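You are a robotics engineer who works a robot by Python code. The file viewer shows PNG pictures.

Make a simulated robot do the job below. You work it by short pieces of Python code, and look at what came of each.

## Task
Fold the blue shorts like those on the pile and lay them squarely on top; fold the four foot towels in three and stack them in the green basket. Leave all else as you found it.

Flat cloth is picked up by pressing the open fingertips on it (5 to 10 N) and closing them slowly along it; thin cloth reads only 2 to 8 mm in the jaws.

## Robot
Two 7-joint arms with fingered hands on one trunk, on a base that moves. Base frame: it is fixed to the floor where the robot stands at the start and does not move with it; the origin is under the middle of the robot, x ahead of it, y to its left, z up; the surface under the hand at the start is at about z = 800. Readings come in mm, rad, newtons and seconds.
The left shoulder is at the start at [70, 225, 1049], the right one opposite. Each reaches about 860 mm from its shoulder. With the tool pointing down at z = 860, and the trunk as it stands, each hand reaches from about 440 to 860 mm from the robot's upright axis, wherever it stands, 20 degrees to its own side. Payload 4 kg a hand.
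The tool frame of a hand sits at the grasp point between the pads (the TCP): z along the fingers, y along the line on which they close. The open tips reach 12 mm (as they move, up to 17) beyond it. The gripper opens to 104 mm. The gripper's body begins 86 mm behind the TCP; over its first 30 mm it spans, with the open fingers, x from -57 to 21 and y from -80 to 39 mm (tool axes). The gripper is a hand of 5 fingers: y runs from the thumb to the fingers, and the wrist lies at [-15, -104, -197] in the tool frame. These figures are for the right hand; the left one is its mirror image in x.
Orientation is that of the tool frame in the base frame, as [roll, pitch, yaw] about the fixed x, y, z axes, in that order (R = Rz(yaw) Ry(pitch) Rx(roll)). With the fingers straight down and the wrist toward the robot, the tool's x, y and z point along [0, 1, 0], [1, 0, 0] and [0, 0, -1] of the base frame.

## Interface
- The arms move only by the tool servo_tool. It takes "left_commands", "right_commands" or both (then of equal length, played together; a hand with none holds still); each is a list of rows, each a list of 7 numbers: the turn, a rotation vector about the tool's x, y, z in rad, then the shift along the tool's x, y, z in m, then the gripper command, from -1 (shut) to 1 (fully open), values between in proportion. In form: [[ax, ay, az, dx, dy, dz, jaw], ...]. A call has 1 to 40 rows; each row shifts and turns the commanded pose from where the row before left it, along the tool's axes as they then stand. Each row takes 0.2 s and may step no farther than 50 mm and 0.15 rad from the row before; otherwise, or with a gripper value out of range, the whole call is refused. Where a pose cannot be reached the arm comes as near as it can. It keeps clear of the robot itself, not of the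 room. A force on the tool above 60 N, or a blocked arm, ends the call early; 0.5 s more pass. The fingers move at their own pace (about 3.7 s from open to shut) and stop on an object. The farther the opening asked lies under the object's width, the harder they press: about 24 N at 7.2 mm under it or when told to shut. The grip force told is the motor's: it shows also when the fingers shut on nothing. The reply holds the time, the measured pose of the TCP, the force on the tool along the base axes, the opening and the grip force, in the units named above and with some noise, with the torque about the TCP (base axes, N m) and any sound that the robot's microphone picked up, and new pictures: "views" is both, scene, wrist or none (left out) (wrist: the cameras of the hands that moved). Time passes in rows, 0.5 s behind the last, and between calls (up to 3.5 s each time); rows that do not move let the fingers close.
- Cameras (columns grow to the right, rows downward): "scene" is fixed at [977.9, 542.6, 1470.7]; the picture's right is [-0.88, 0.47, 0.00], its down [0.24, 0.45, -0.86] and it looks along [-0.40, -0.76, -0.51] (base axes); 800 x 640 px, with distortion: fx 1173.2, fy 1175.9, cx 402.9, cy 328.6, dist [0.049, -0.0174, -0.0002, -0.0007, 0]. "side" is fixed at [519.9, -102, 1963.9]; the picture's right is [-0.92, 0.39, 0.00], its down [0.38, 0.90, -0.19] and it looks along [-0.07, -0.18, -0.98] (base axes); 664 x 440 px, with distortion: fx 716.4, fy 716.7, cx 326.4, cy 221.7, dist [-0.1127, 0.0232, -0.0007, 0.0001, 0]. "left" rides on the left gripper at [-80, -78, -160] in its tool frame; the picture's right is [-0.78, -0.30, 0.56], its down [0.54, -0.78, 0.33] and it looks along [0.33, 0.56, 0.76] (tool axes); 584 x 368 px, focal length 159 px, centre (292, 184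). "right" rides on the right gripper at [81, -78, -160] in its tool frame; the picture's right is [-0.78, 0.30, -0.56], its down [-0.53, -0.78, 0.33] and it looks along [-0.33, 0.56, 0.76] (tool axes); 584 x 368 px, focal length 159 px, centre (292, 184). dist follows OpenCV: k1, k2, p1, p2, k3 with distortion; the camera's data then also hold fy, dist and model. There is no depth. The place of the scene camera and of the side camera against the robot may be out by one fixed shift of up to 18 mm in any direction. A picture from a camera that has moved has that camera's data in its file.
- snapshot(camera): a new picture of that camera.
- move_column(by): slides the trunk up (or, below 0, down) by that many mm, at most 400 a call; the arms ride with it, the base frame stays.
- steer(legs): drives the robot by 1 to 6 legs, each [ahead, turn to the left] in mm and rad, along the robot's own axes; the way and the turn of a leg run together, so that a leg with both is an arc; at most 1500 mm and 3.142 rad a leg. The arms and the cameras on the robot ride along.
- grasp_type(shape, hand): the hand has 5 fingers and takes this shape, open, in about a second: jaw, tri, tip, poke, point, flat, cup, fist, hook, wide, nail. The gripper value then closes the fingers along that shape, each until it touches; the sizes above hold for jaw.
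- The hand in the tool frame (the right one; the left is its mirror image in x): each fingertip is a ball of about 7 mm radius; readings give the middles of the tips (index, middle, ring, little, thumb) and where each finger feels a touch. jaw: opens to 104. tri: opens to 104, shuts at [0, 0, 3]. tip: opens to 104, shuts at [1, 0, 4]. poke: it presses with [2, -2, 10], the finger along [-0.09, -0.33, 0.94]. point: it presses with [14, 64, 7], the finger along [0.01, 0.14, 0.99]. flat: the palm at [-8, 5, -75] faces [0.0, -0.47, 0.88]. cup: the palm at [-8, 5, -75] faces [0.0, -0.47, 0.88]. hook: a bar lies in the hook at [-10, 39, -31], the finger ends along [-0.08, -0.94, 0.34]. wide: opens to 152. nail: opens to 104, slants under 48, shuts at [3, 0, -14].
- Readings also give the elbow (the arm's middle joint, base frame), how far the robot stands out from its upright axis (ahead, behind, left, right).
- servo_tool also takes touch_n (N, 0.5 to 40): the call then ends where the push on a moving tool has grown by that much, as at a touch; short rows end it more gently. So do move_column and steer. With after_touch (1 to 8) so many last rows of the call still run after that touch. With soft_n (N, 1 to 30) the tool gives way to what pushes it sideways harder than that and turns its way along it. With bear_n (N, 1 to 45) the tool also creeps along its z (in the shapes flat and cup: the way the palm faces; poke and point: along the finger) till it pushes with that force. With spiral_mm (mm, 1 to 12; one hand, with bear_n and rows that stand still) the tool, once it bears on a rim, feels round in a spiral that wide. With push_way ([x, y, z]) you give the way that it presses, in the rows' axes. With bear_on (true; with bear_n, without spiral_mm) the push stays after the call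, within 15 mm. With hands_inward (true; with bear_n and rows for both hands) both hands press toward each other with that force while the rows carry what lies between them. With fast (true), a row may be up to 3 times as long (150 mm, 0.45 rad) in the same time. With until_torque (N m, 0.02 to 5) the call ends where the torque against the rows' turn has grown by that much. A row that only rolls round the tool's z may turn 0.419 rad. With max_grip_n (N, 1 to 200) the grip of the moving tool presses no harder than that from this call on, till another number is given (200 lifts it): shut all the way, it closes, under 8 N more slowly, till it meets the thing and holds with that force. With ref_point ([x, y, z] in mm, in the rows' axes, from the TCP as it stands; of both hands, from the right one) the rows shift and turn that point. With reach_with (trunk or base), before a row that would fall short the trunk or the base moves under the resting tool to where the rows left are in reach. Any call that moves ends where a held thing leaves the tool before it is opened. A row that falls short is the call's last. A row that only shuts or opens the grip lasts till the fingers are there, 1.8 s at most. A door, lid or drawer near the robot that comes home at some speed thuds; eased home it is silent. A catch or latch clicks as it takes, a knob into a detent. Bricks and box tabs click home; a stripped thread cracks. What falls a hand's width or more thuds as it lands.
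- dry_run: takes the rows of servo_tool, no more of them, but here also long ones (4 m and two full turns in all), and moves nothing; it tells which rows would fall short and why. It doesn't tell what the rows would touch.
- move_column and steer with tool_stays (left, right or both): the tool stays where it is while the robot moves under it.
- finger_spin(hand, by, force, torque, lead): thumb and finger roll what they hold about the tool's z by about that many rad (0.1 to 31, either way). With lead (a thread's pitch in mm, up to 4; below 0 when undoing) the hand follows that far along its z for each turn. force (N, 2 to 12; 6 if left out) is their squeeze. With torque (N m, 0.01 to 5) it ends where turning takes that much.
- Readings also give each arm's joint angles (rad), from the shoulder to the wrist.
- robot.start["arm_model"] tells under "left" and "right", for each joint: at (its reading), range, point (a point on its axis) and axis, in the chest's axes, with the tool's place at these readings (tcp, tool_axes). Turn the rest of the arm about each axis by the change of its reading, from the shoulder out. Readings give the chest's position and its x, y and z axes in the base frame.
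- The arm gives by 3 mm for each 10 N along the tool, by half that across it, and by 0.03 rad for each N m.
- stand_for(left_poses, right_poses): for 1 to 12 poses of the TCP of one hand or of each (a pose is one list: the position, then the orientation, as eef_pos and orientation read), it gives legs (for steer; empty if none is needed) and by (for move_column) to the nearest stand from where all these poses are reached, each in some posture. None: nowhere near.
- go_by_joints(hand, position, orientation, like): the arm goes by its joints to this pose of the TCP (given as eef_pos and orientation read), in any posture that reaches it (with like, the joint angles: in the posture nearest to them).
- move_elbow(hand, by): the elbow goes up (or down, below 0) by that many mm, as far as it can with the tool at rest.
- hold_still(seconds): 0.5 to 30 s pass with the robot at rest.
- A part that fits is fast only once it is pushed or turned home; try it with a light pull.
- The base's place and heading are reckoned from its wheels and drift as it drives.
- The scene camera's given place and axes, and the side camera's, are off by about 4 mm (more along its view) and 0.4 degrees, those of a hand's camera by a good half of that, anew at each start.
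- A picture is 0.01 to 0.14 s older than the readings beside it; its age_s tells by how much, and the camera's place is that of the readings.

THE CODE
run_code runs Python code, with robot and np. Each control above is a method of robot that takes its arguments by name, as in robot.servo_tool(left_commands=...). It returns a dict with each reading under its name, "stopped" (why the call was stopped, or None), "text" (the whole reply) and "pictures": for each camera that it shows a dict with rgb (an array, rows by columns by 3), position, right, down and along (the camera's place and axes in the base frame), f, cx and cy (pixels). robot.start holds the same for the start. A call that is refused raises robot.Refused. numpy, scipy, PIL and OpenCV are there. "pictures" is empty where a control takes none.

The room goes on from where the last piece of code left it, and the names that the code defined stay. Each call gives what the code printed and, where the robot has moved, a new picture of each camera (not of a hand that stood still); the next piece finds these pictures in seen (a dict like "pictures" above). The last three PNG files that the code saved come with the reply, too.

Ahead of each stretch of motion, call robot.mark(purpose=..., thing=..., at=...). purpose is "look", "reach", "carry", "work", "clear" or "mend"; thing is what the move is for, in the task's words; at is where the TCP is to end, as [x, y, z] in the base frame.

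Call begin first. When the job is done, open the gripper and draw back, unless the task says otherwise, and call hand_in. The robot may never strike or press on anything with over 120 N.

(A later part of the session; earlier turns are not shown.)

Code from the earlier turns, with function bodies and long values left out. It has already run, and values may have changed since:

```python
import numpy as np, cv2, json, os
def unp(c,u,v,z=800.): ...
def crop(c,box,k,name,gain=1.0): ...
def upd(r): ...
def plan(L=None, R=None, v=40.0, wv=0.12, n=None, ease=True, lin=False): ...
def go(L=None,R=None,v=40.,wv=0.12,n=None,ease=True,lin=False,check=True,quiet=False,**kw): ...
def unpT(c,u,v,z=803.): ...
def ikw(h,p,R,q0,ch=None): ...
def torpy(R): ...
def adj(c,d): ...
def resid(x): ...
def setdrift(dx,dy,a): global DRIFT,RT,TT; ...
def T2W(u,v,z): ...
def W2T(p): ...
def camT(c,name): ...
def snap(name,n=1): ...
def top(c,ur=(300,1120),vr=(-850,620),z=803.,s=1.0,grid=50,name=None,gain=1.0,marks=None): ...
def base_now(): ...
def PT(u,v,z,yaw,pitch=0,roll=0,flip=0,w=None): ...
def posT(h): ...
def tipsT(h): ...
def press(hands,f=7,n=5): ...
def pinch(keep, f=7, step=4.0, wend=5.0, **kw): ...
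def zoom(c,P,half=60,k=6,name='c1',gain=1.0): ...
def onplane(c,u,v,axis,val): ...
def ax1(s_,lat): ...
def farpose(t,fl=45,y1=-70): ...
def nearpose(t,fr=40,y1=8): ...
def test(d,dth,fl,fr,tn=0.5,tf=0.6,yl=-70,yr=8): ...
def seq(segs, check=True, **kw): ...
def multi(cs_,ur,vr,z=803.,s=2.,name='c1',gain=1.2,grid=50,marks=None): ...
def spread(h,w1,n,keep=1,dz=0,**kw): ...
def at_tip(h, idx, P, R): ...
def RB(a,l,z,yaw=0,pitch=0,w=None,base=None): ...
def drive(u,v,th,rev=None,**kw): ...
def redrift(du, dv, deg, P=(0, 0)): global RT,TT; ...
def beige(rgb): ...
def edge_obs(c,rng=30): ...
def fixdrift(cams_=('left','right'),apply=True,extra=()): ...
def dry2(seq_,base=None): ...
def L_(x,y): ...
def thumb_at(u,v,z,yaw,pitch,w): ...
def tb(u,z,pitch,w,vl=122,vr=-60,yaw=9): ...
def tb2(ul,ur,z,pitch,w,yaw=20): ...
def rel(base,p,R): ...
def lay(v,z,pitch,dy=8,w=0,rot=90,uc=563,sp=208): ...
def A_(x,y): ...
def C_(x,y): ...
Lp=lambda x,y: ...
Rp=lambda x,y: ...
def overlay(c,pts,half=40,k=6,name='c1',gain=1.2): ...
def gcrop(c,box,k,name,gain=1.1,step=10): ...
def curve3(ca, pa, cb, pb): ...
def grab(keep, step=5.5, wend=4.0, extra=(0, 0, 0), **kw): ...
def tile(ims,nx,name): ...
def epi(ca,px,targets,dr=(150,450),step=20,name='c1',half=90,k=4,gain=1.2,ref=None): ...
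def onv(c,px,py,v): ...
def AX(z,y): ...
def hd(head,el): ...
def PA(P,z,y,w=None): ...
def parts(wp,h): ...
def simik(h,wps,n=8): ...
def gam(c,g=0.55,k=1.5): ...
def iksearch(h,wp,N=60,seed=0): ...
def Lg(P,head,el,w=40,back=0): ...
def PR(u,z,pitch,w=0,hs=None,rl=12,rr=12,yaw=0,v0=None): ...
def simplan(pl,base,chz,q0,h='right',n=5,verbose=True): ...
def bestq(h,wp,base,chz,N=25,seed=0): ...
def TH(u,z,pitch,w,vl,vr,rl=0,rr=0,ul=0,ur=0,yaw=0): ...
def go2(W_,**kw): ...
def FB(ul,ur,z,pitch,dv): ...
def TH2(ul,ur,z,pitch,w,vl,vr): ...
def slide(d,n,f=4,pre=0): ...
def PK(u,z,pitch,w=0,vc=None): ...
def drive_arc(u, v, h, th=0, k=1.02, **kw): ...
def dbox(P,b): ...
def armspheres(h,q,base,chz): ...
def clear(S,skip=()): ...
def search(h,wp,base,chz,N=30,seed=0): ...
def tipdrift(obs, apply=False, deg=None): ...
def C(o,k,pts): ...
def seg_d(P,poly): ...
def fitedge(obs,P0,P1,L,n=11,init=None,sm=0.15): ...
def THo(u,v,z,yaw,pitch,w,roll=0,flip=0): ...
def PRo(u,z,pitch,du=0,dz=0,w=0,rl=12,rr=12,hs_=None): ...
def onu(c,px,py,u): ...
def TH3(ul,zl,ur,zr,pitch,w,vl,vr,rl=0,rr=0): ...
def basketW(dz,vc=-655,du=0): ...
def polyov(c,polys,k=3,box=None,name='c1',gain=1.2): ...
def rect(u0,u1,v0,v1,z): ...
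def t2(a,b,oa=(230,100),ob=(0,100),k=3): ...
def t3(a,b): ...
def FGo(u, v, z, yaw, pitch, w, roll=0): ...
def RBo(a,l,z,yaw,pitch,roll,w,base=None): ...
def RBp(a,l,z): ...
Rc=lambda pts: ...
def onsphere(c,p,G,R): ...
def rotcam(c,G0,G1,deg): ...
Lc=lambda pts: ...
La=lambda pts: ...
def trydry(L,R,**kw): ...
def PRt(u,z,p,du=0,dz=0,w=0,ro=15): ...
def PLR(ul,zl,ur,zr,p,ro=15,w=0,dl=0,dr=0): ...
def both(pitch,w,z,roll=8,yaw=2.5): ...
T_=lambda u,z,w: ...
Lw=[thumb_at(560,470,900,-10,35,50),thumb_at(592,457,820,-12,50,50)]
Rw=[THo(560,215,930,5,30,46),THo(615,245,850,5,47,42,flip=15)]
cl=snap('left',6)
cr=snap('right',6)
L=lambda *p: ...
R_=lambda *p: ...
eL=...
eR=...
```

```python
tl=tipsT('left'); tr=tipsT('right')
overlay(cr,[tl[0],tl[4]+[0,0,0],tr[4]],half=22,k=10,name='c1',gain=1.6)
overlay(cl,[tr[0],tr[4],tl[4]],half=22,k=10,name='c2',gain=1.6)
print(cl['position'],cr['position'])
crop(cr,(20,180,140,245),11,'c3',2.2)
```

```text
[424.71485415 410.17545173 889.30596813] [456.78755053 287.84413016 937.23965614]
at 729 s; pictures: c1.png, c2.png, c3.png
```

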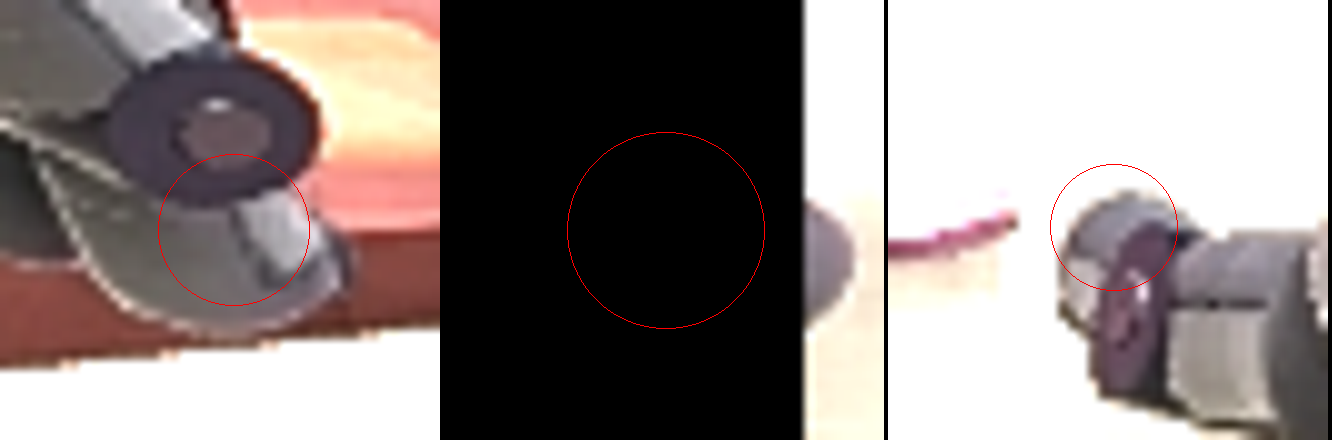

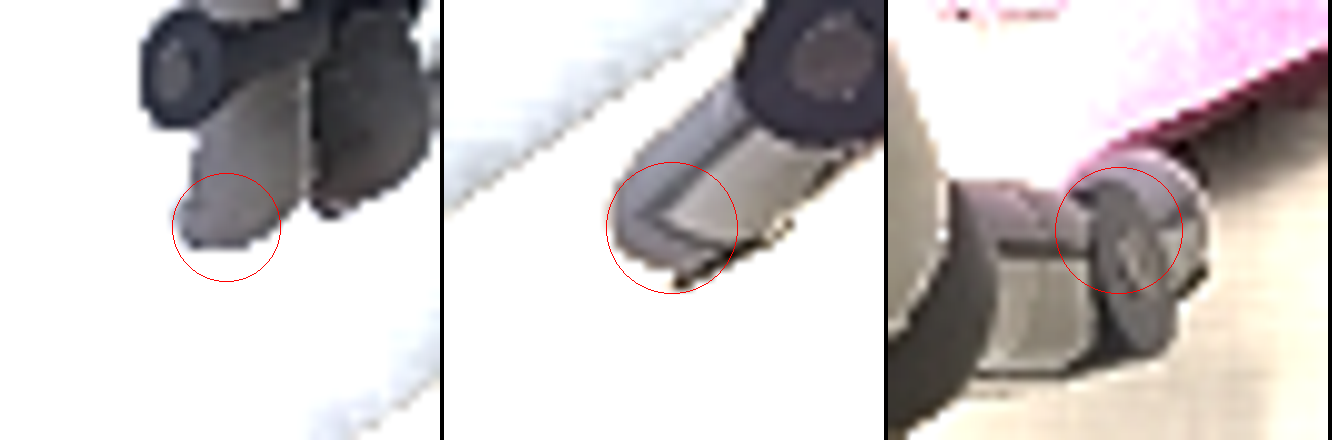

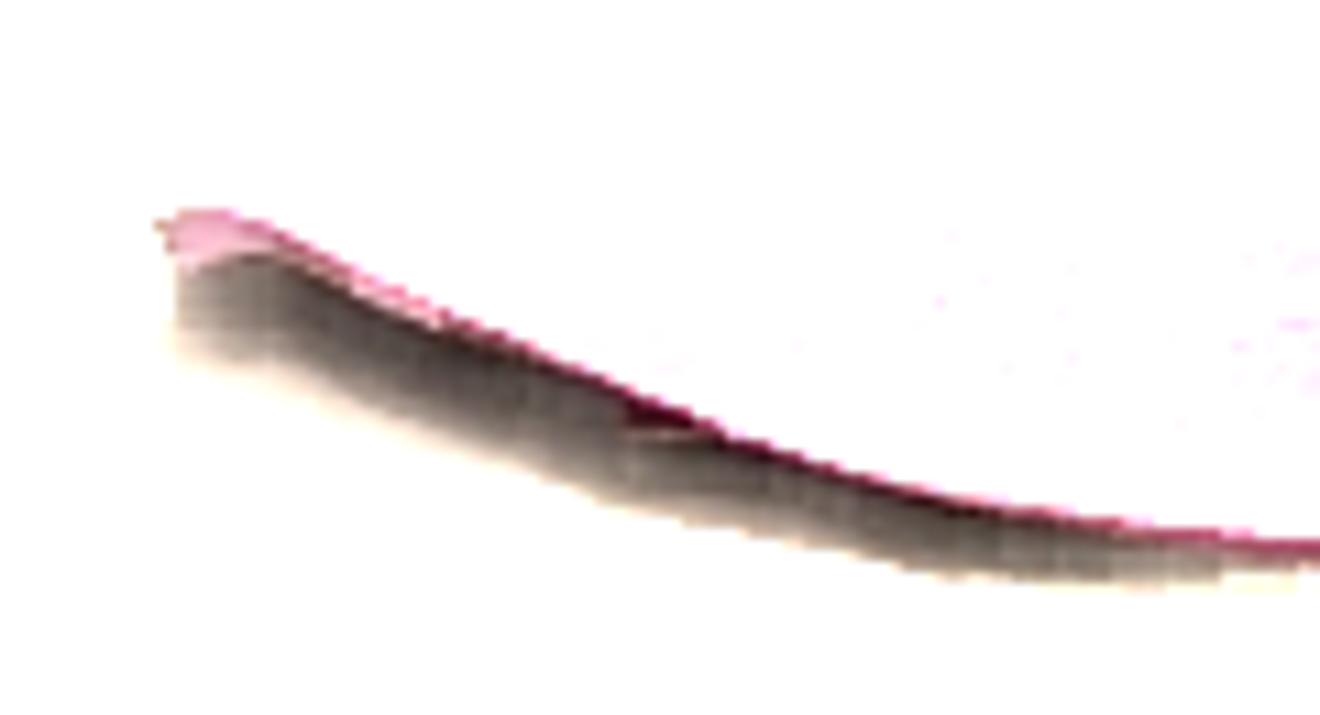

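```python
for oL,oR in (((1.5,-1.7),(1,2.3)),((0.5,-1.5),(1,1.5)),((2.5,-1.5),(2,2.5))):
    eL2=[(a-oL[0],b-oL[1]) for a,b in eL]; eR2=[(a-oR[0],b-oR[1]) for a,b in eR]
    print('A',t3(eL2[0],eR2[0]),'B',t3(eL2[-1],eR2[-1]))
    print(curve3(cl,eL2[1:-2],cr,eR2)[:,:3].tolist())
```

```text
A ([629.2, 472.3, 811.9], 0.1) B ([683.9, 246.4, 811.1], 0.1)
[[630.3, 464.1, 811.9], [628.2, 452.7, 810.7], [626.9, 441.8, 809.4], [625.5, 430.7, 808.7], [624.8, 419.9, 807.7], [624.1, 408.6, 808.1], [631.9, 393.2, 804.7], [640.2, 375.2, 803.5], [645.0, 355.6, 806.6], [656.4, 335.3, 804.4], [665.1, 310.4, 803.6], [678.7, 282.0, 801.1]]
A ([627.7, 470.6, 812.0], 0.0) B ([681.8, 246.4, 811.1], 0.0)
[[629.7, 462.6, 811.5], [626.7, 451.2, 810.9], [626.4, 440.5, 808.9], [624.1, 429.4, 808.8], [623.4, 418.6, 807.9], [623.8, 407.3, 807.5], [631.9, 391.9, 804.1], [638.7, 374.3, 803.6], [643.3, 354.8, 806.7], [654.6, 334.6, 804.5], [663.3, 309.9, 803.7], [673.7, 283.3, 802.4]]
A ([629.1, 473.0, 812.4], 0.7) B ([681.7, 248.6, 812.6], 0.1)
[[628.4, 464.6, 813.7], [626.3, 453.3, 812.5], [625.7, 442.5, 810.6], [623.2, 431.4, 810.5], [622.5, 420.7, 809.7], [621.5, 409.5, 810.0], [628.7, 394.3, 806.8], [634.8, 377.0, 806.6], [638.8, 358.0, 809.9], [651.1, 337.9, 807.3], [658.9, 314.0, 806.9], [671.1, 286.9, 804.9]]
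at 729 s; pictures: none, as the robot has not moved
```

```python
oL,oR=(1.2,-1.6),(1,2.0)
sL=[np.array(L(*p))-oL for p in [(240,848),(236,800),(235,750),(243,700),(262,655),(290,615),(312,580),(330,545),(380,510),(440,465),(500,390),(560,335)]]
sR=[np.array(R_(*p))-oR for p in [(173,298),(230,288),(300,268),(370,243),(430,224),(500,212),(560,208),(610,204),(680,222),(760,230),(880,228),(980,237)]]
print(curve3(cl,sL,cr,sR))
print(curve3(cr,sR,cl,sL))
```

```text
[[628.8 471.8 812.1   0.1   0. ]
 [651.3 473.7 811.7   0.   35. ]
 [663.3 471.3 816.    0.   56. ]
 [679.9 467.9 818.8   0.   80. ]
 [706.7 464.  817.3   0.7 108. ]
 [681.6 449.6 827.6   0.4 104. ]
 [669.5 440.1 833.9   0.4 105. ]
 [655.6 431.7 840.2   1.1 103. ]
 [606.6 418.5 851.3   0.   61. ]
 [584.3 408.1 856.4   0.   39. ]
 [570.1 397.9 862.6   0.   30. ]
 [553.6 391.4 866.8   0.    0. ]]
[[ 553.6  391.4  866.8    0.   199. ]
 [ 638.1  473.3  810.5    0.     4. ]
 [ 649.2  473.7  811.3    0.    13. ]
 [ 659.2  471.9  814.9    0.    26. ]
 [ 666.6  468.2  819.1    0.    39. ]
 [ 682.   467.9  818.6    0.    47. ]
 [ 702.5  471.3  813.8    0.    49. ]
 [ 719.8  472.4  810.8    0.    53. ]
 [ 660.1  416.5  840.2    0.   128. ]
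 [ 924.9  547.3  722.5    0.    19. ]
 [1301.7  656.   588.6    0.    15. ]
 [4518.4 1628.2 -630.8    0.     3. ]]
at 729 s; pictures: none, as the robot has not moved
```

```python
r=go(L=[thumb_at(606,456,809,-12,43,53),thumb_at(616,455.5,808,-12,44,53),thumb_at(627,455,808.5,-12,50,52)],v=6)
cl=snap('left',4); cr=snap('right',4)
crop(cl,(260,150,400,290),7,'c1',1.3); crop(cr,(0,130,160,250),7,'c2',1.5)
print(tipsT('left').round(1))
```

```text
rows 9, wall 5s; err {'left': [104.2, 28.5, 1.1]}
t=731.8 stopped=None
 left: T[645.0, 450.5, 836.5] F=[-4.3, 1.5, 3.9] w=51.2 g=0.1 elbowT=[247.0, 751.0, 941.0]
  left_touch: [None, None, None, None, [-4.0, -36.9, 12.1]]
  left joints allow a turn about the tool's z of: [5.411, -1.571]
[[667.1 439.6 858.2]
 [671.2 456.  859. ]
 [672.9 473.3 862.4]
 [666.9 488.3 871.8]
 [626.1 454.6 809. ]]
at 732 s; pictures: scene, left, side, c1.png, c2.png
```

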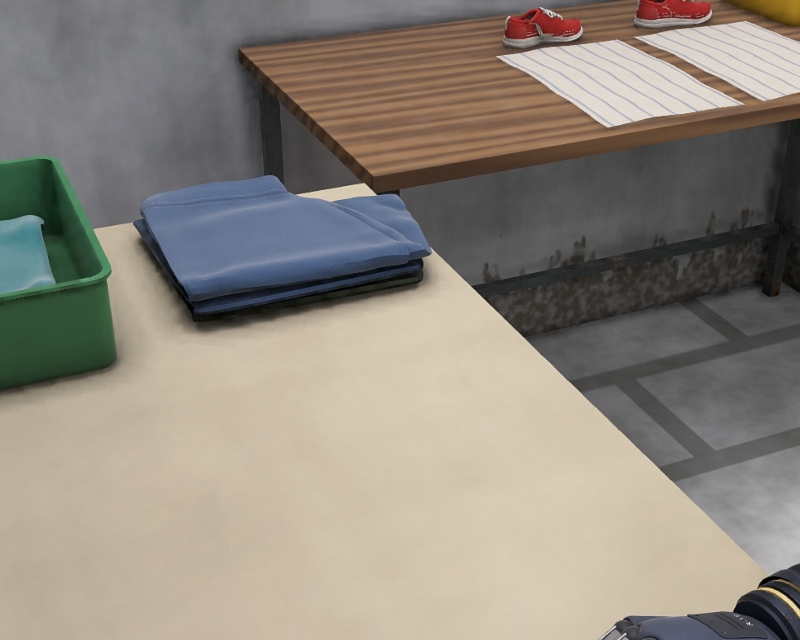

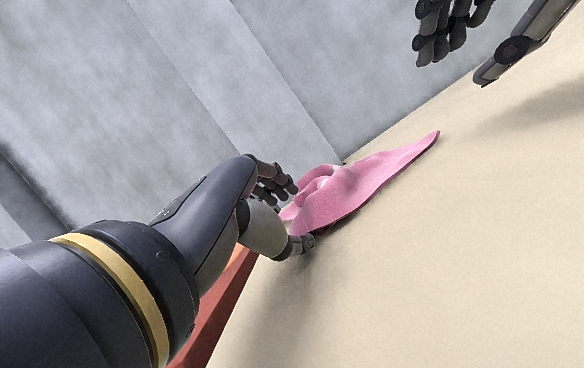

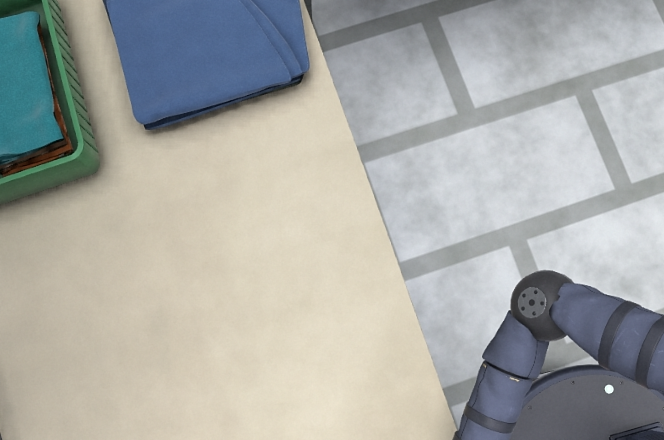

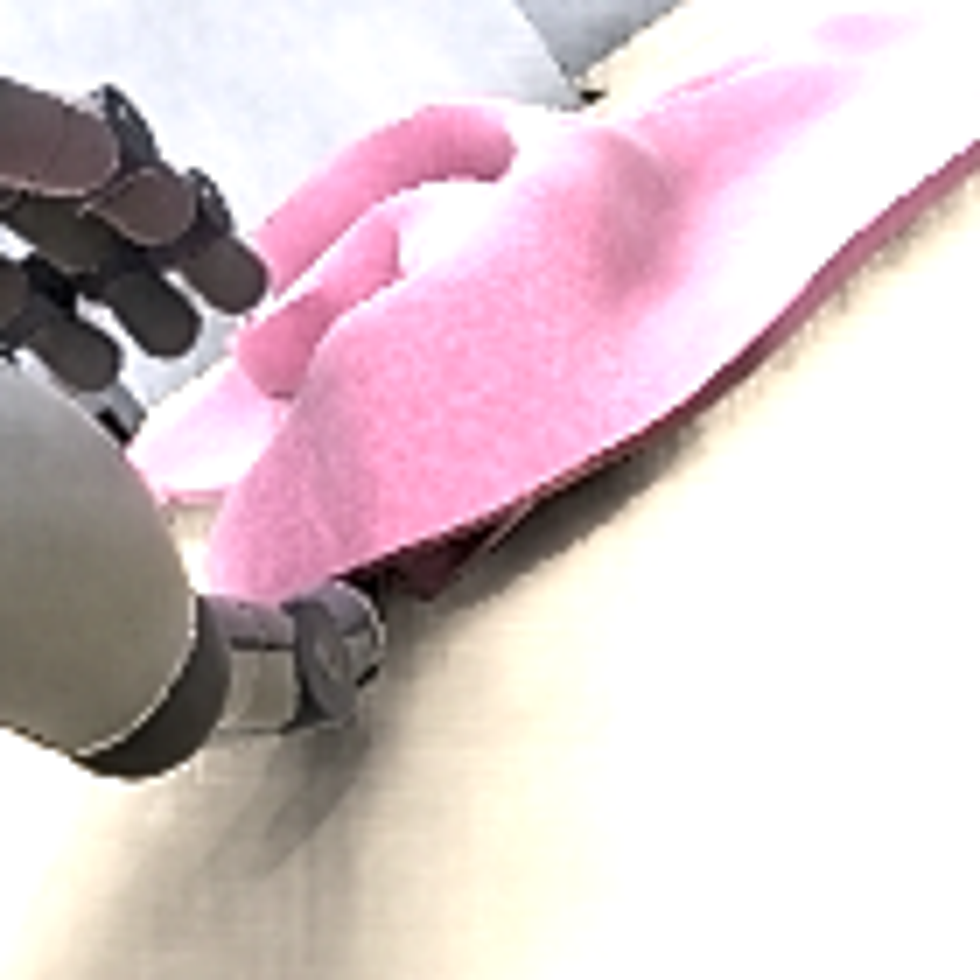

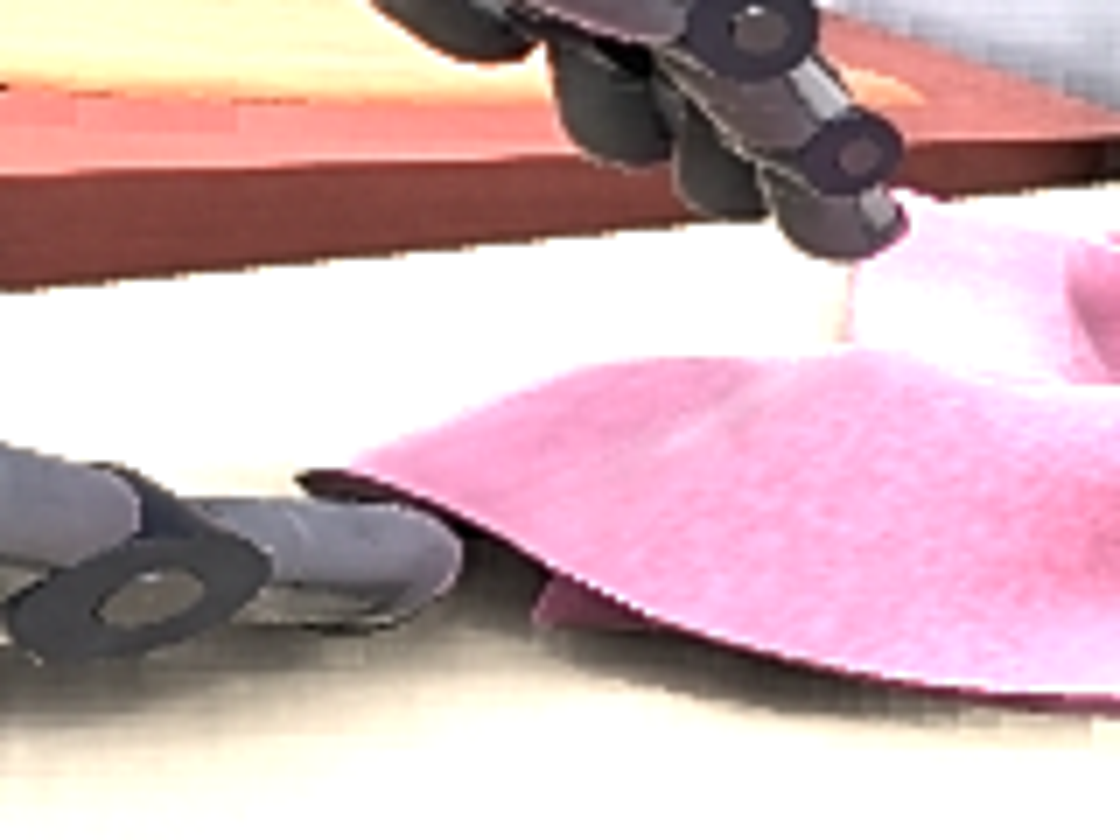

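```python
r=go(L=[thumb_at(640,455,809.5,-12,52,52),thumb_at(653,454.5,813,-12,52,50)],v=5)
cl=snap('left',4); cr=snap('right',4)
crop(cl,(260,150,400,290),7,'c1',1.2); crop(cr,(0,130,160,250),7,'c2',1.3)
print(tipsT('left').round(1))
```

```text
rows 8, wall 8s; err {'left': [106.0, 29.9, -1.8]}
t=733.8 stopped=None
 left: T[671.2, 451.8, 838.0] F=[-3.9, -0.3, 1.4] w=51.2 g=0.0 elbowT=[258.0, 740.0, 942.0]
  left joints allow a turn about the tool's z of: [5.411, -1.571]
[[692.6 441.1 860.6]
 [696.7 457.5 861.4]
 [697.2 475.1 862.3]
 [691.4 490.  872.5]
 [653.7 455.7 809.1]]
at 734 s; pictures: scene, left, side, c1.png, c2.png
```

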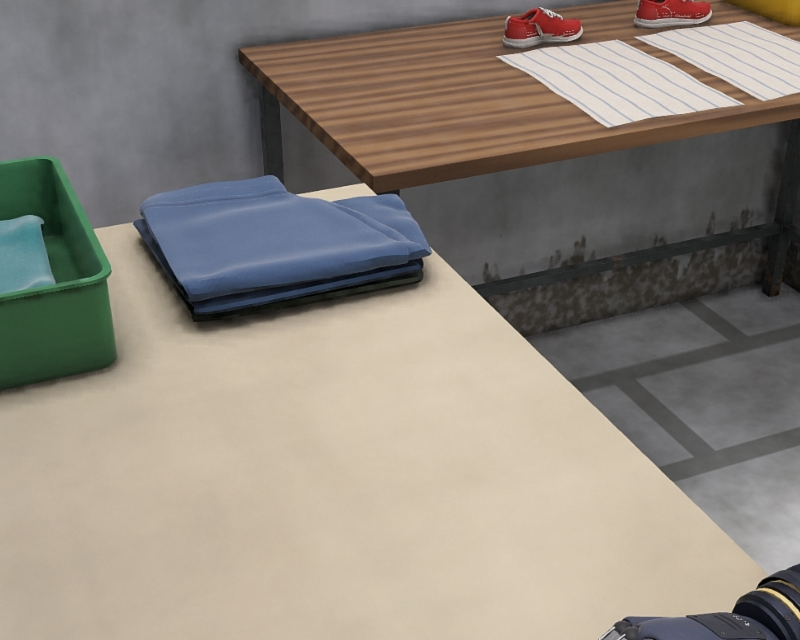

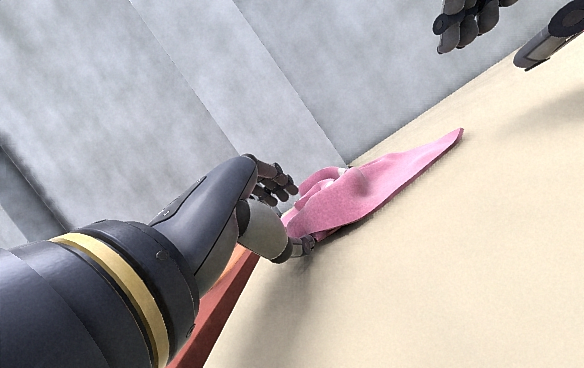

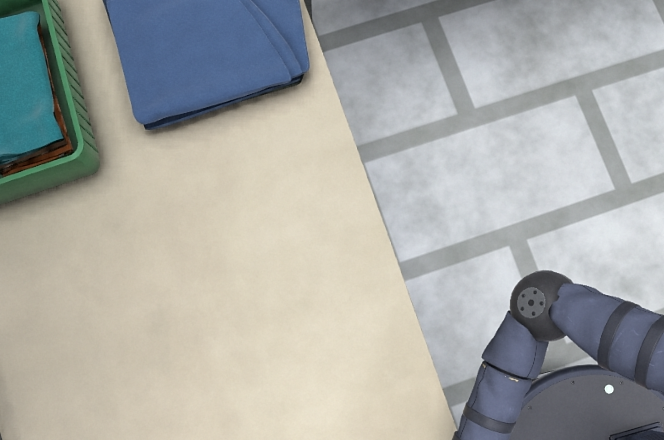

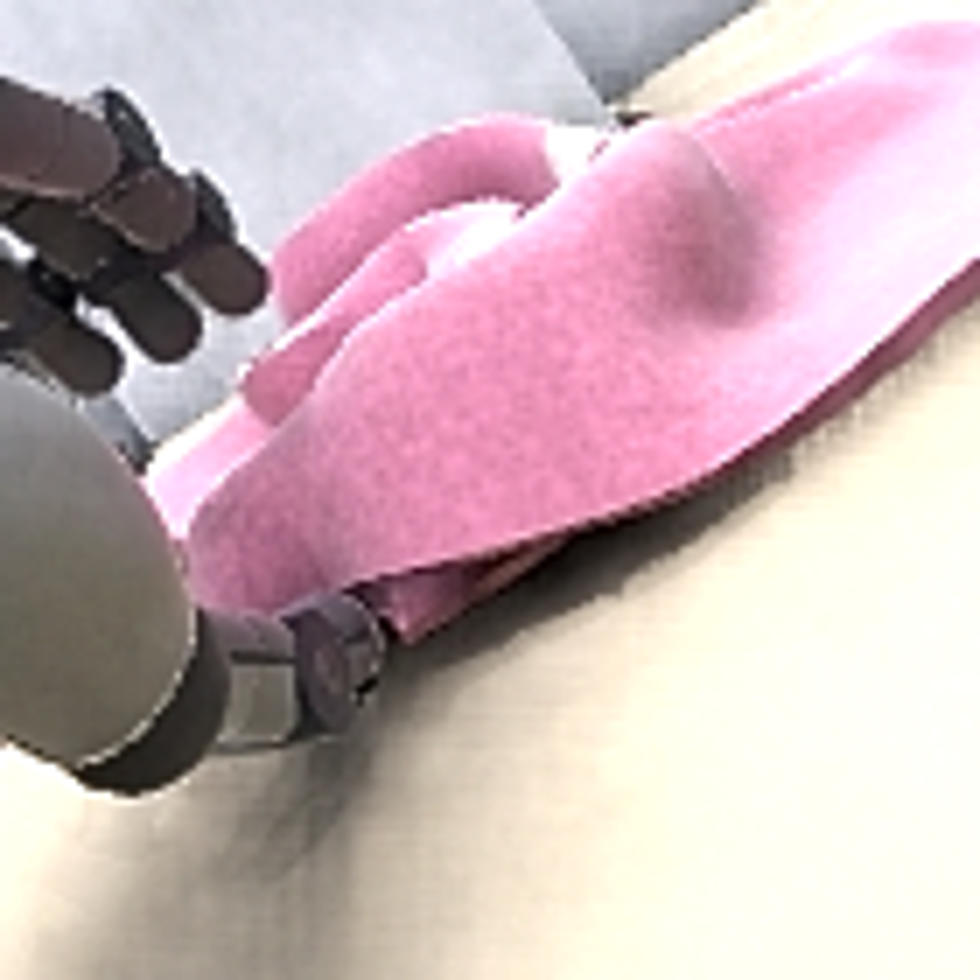

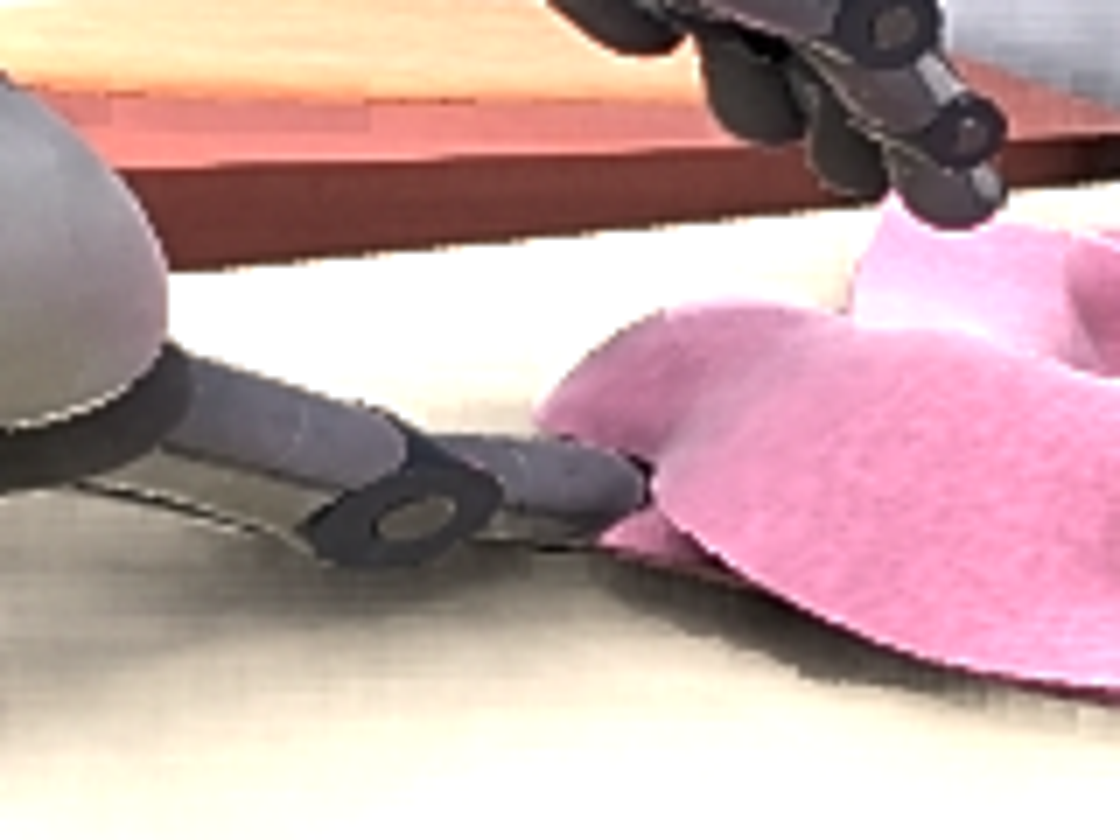

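```python
r=go(L=[thumb_at(655,454.5,826,-12,55,50),thumb_at(662,453.5,842,-12,60,50)],v=6)
cl=snap('left',4); cr=snap('right',4)
crop(cl,(260,150,400,290),7,'c1',1.2); crop(cr,(0,110,160,230),7,'c2',1.3)
print(tipsT('left').round(1))
```

```text
rows 8, wall 8s; err {'left': [104.8, 28.1, 0.1]}
t=735.7 stopped=None
 left: T[675.3, 449.8, 871.1] F=[-2.5, 1.7, -0.8] w=50.4 g=0.1 elbowT=[260.0, 741.0, 945.0]
  left joints allow a turn about the tool's z of: [5.236, -1.571]
[[693.3 439.6 896.6]
 [696.3 456.6 897.1]
 [697.9 473.6 898.1]
 [691.  488.8 906.9]
 [661.  453.1 841.1]]
at 736 s; pictures: scene, left, side, c1.png, c2.png
```

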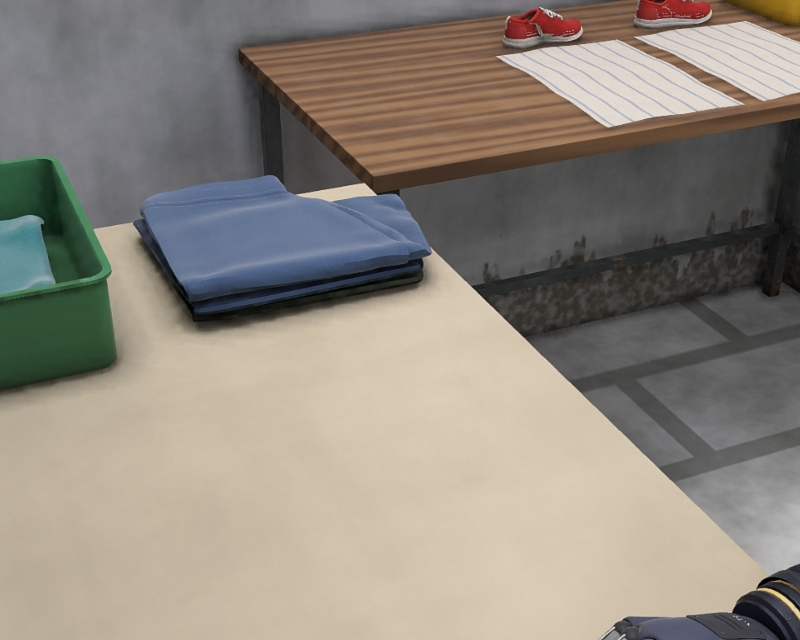

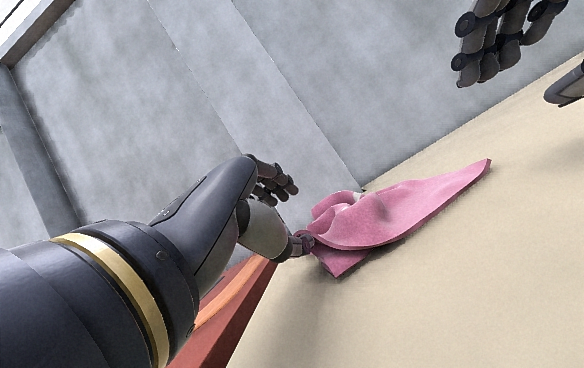

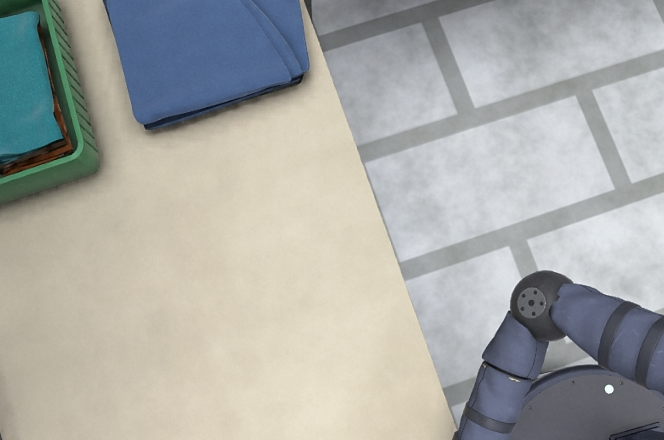

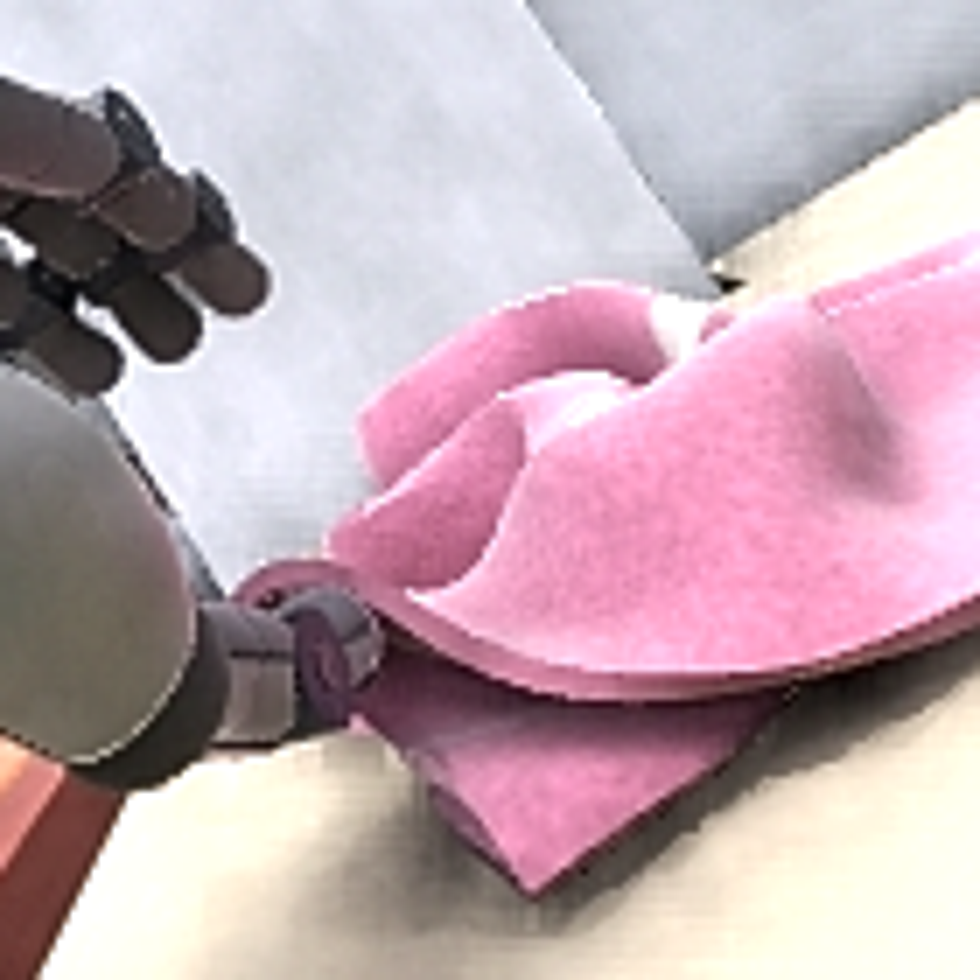

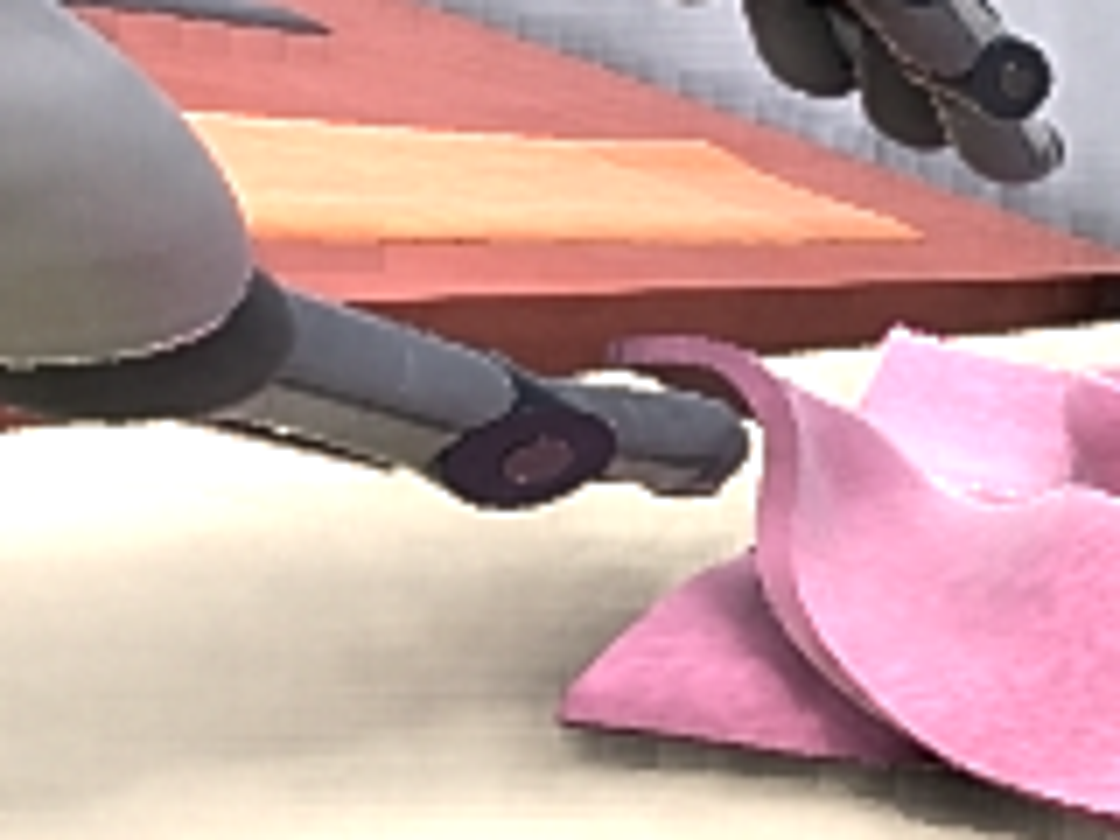

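```python
cl=snap('left',6); cr=snap('right',6)
crop(cl,(280,210,360,270),14,'c1',1.5); crop(cr,(70,145,150,215),14,'c2',1.5)
L=lambda *p:np.array(C((260,150),7,[p])[0])-oL; R_=lambda *p:np.array(C((0,110),7,[p])[0])-oR
eL=[L(*p) for p in [(238,597),(265,575),(300,567),(345,578),(390,605),(440,640),(500,670),(580,688),(680,688),(790,675)]]
eR=[R_(*p) for p in [(610,355),(660,345),(710,350),(755,375),(775,420),(778,500),(778,570),(810,650),(870,710),(950,765),(1080,810)]]
print(curve3(cl,eL,cr,eR)); print(t3(eL[0],eR[0])); print(t3(L(532,895),R_(558,720)))
```

```text
[[661.1 462.3 851.7   0.    7. ]
 [671.  459.4 850.8   0.1  30. ]
 [670.1 453.3 849.    0.2  42. ]
 [666.2 447.  844.5   0.3  54. ]
 [662.  442.2 838.4   0.3  67. ]
 [658.2 437.9 831.3   0.1  81. ]
 [652.8 431.8 825.    0.3  96. ]
 [646.7 422.8 819.8   0.3 113. ]
 [642.5 411.1 815.    0.  135. ]
 [640.4 398.2 810.6   0.  160. ]]
([655.1, 460.3, 852.5], 0.3)
([634.5, 441.5, 805.3], 0.2)
at 736 s; pictures: c1.png, c2.png
```

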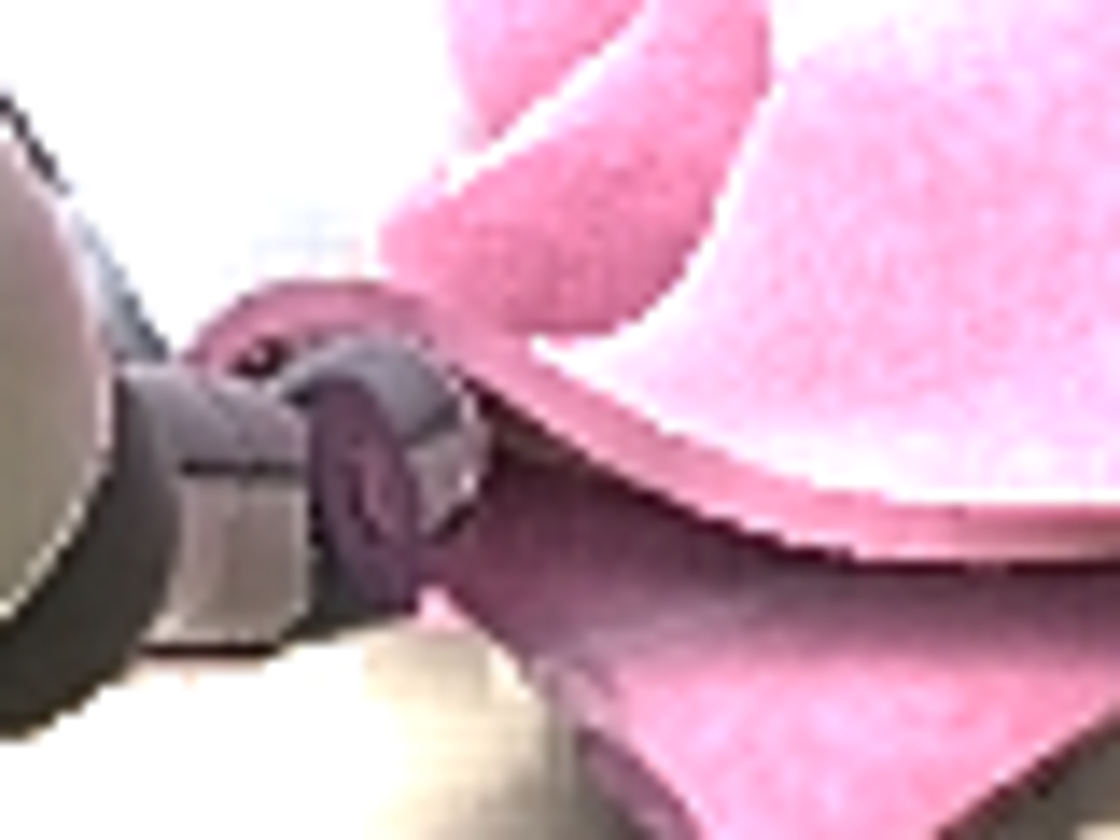

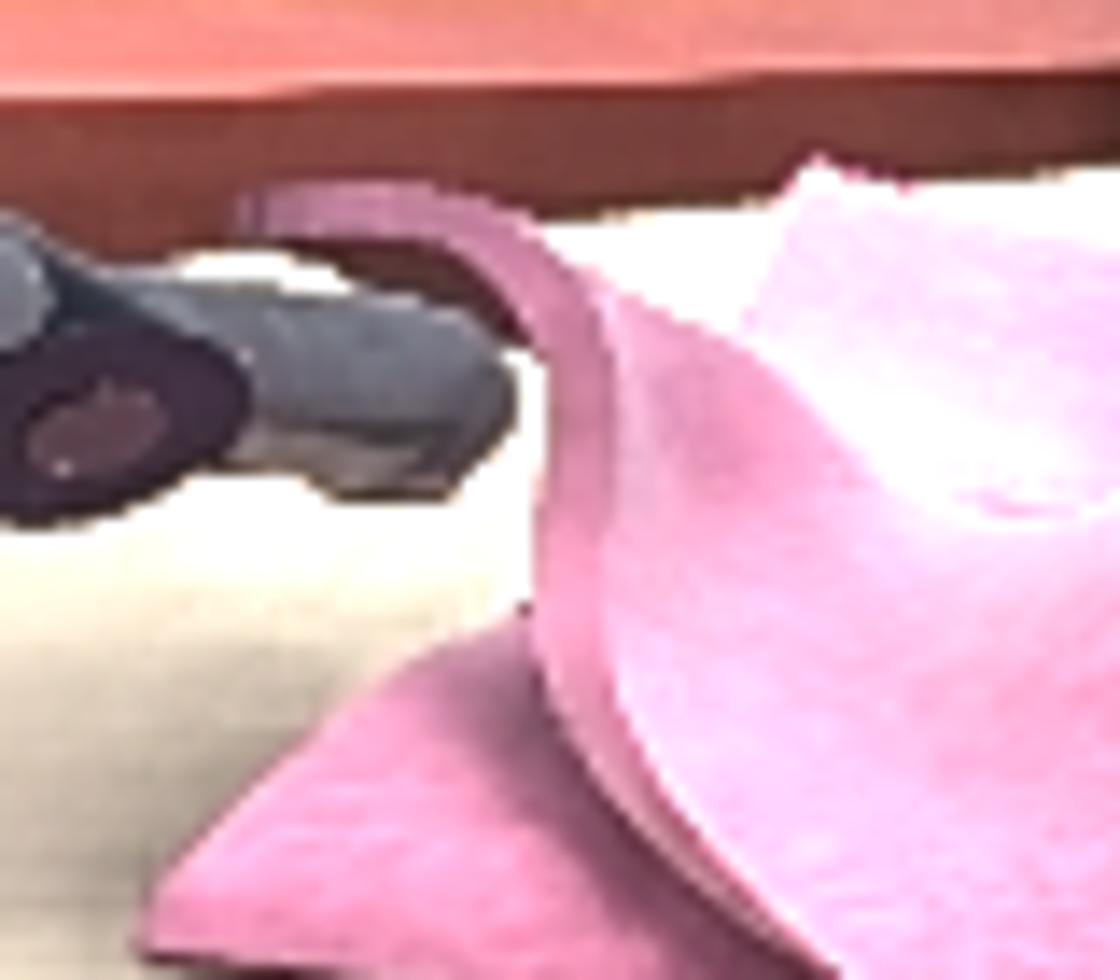

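```python
r=go(L=[thumb_at(685,451,834,-12,60,50)],v=7)
cl=snap('left',4); cr=snap('right',4)
crop(cl,(260,170,380,290),8,'c1',1.3); crop(cr,(50,110,190,220),8,'c2',1.3)
print(tipsT('left').round(1))
```

```text
rows 6, wall 6s; err {'left': [105.4, 30.0, 0.3]}
t=737.2 stopped=None
 left: T[698.9, 449.2, 863.3] F=[-3.9, -0.3, 2.7] w=50.4 g=0.1 elbowT=[274.0, 727.0, 948.0]
  left joints allow a turn about the tool's z of: [2.094, -1.745]
[[716.8 439.  888.8]
 [719.9 456.  889.3]
 [721.6 472.9 890.3]
 [714.6 488.1 899.2]
 [684.6 452.6 833.3]]
at 737 s; pictures: scene, left, side, c1.png, c2.png
```

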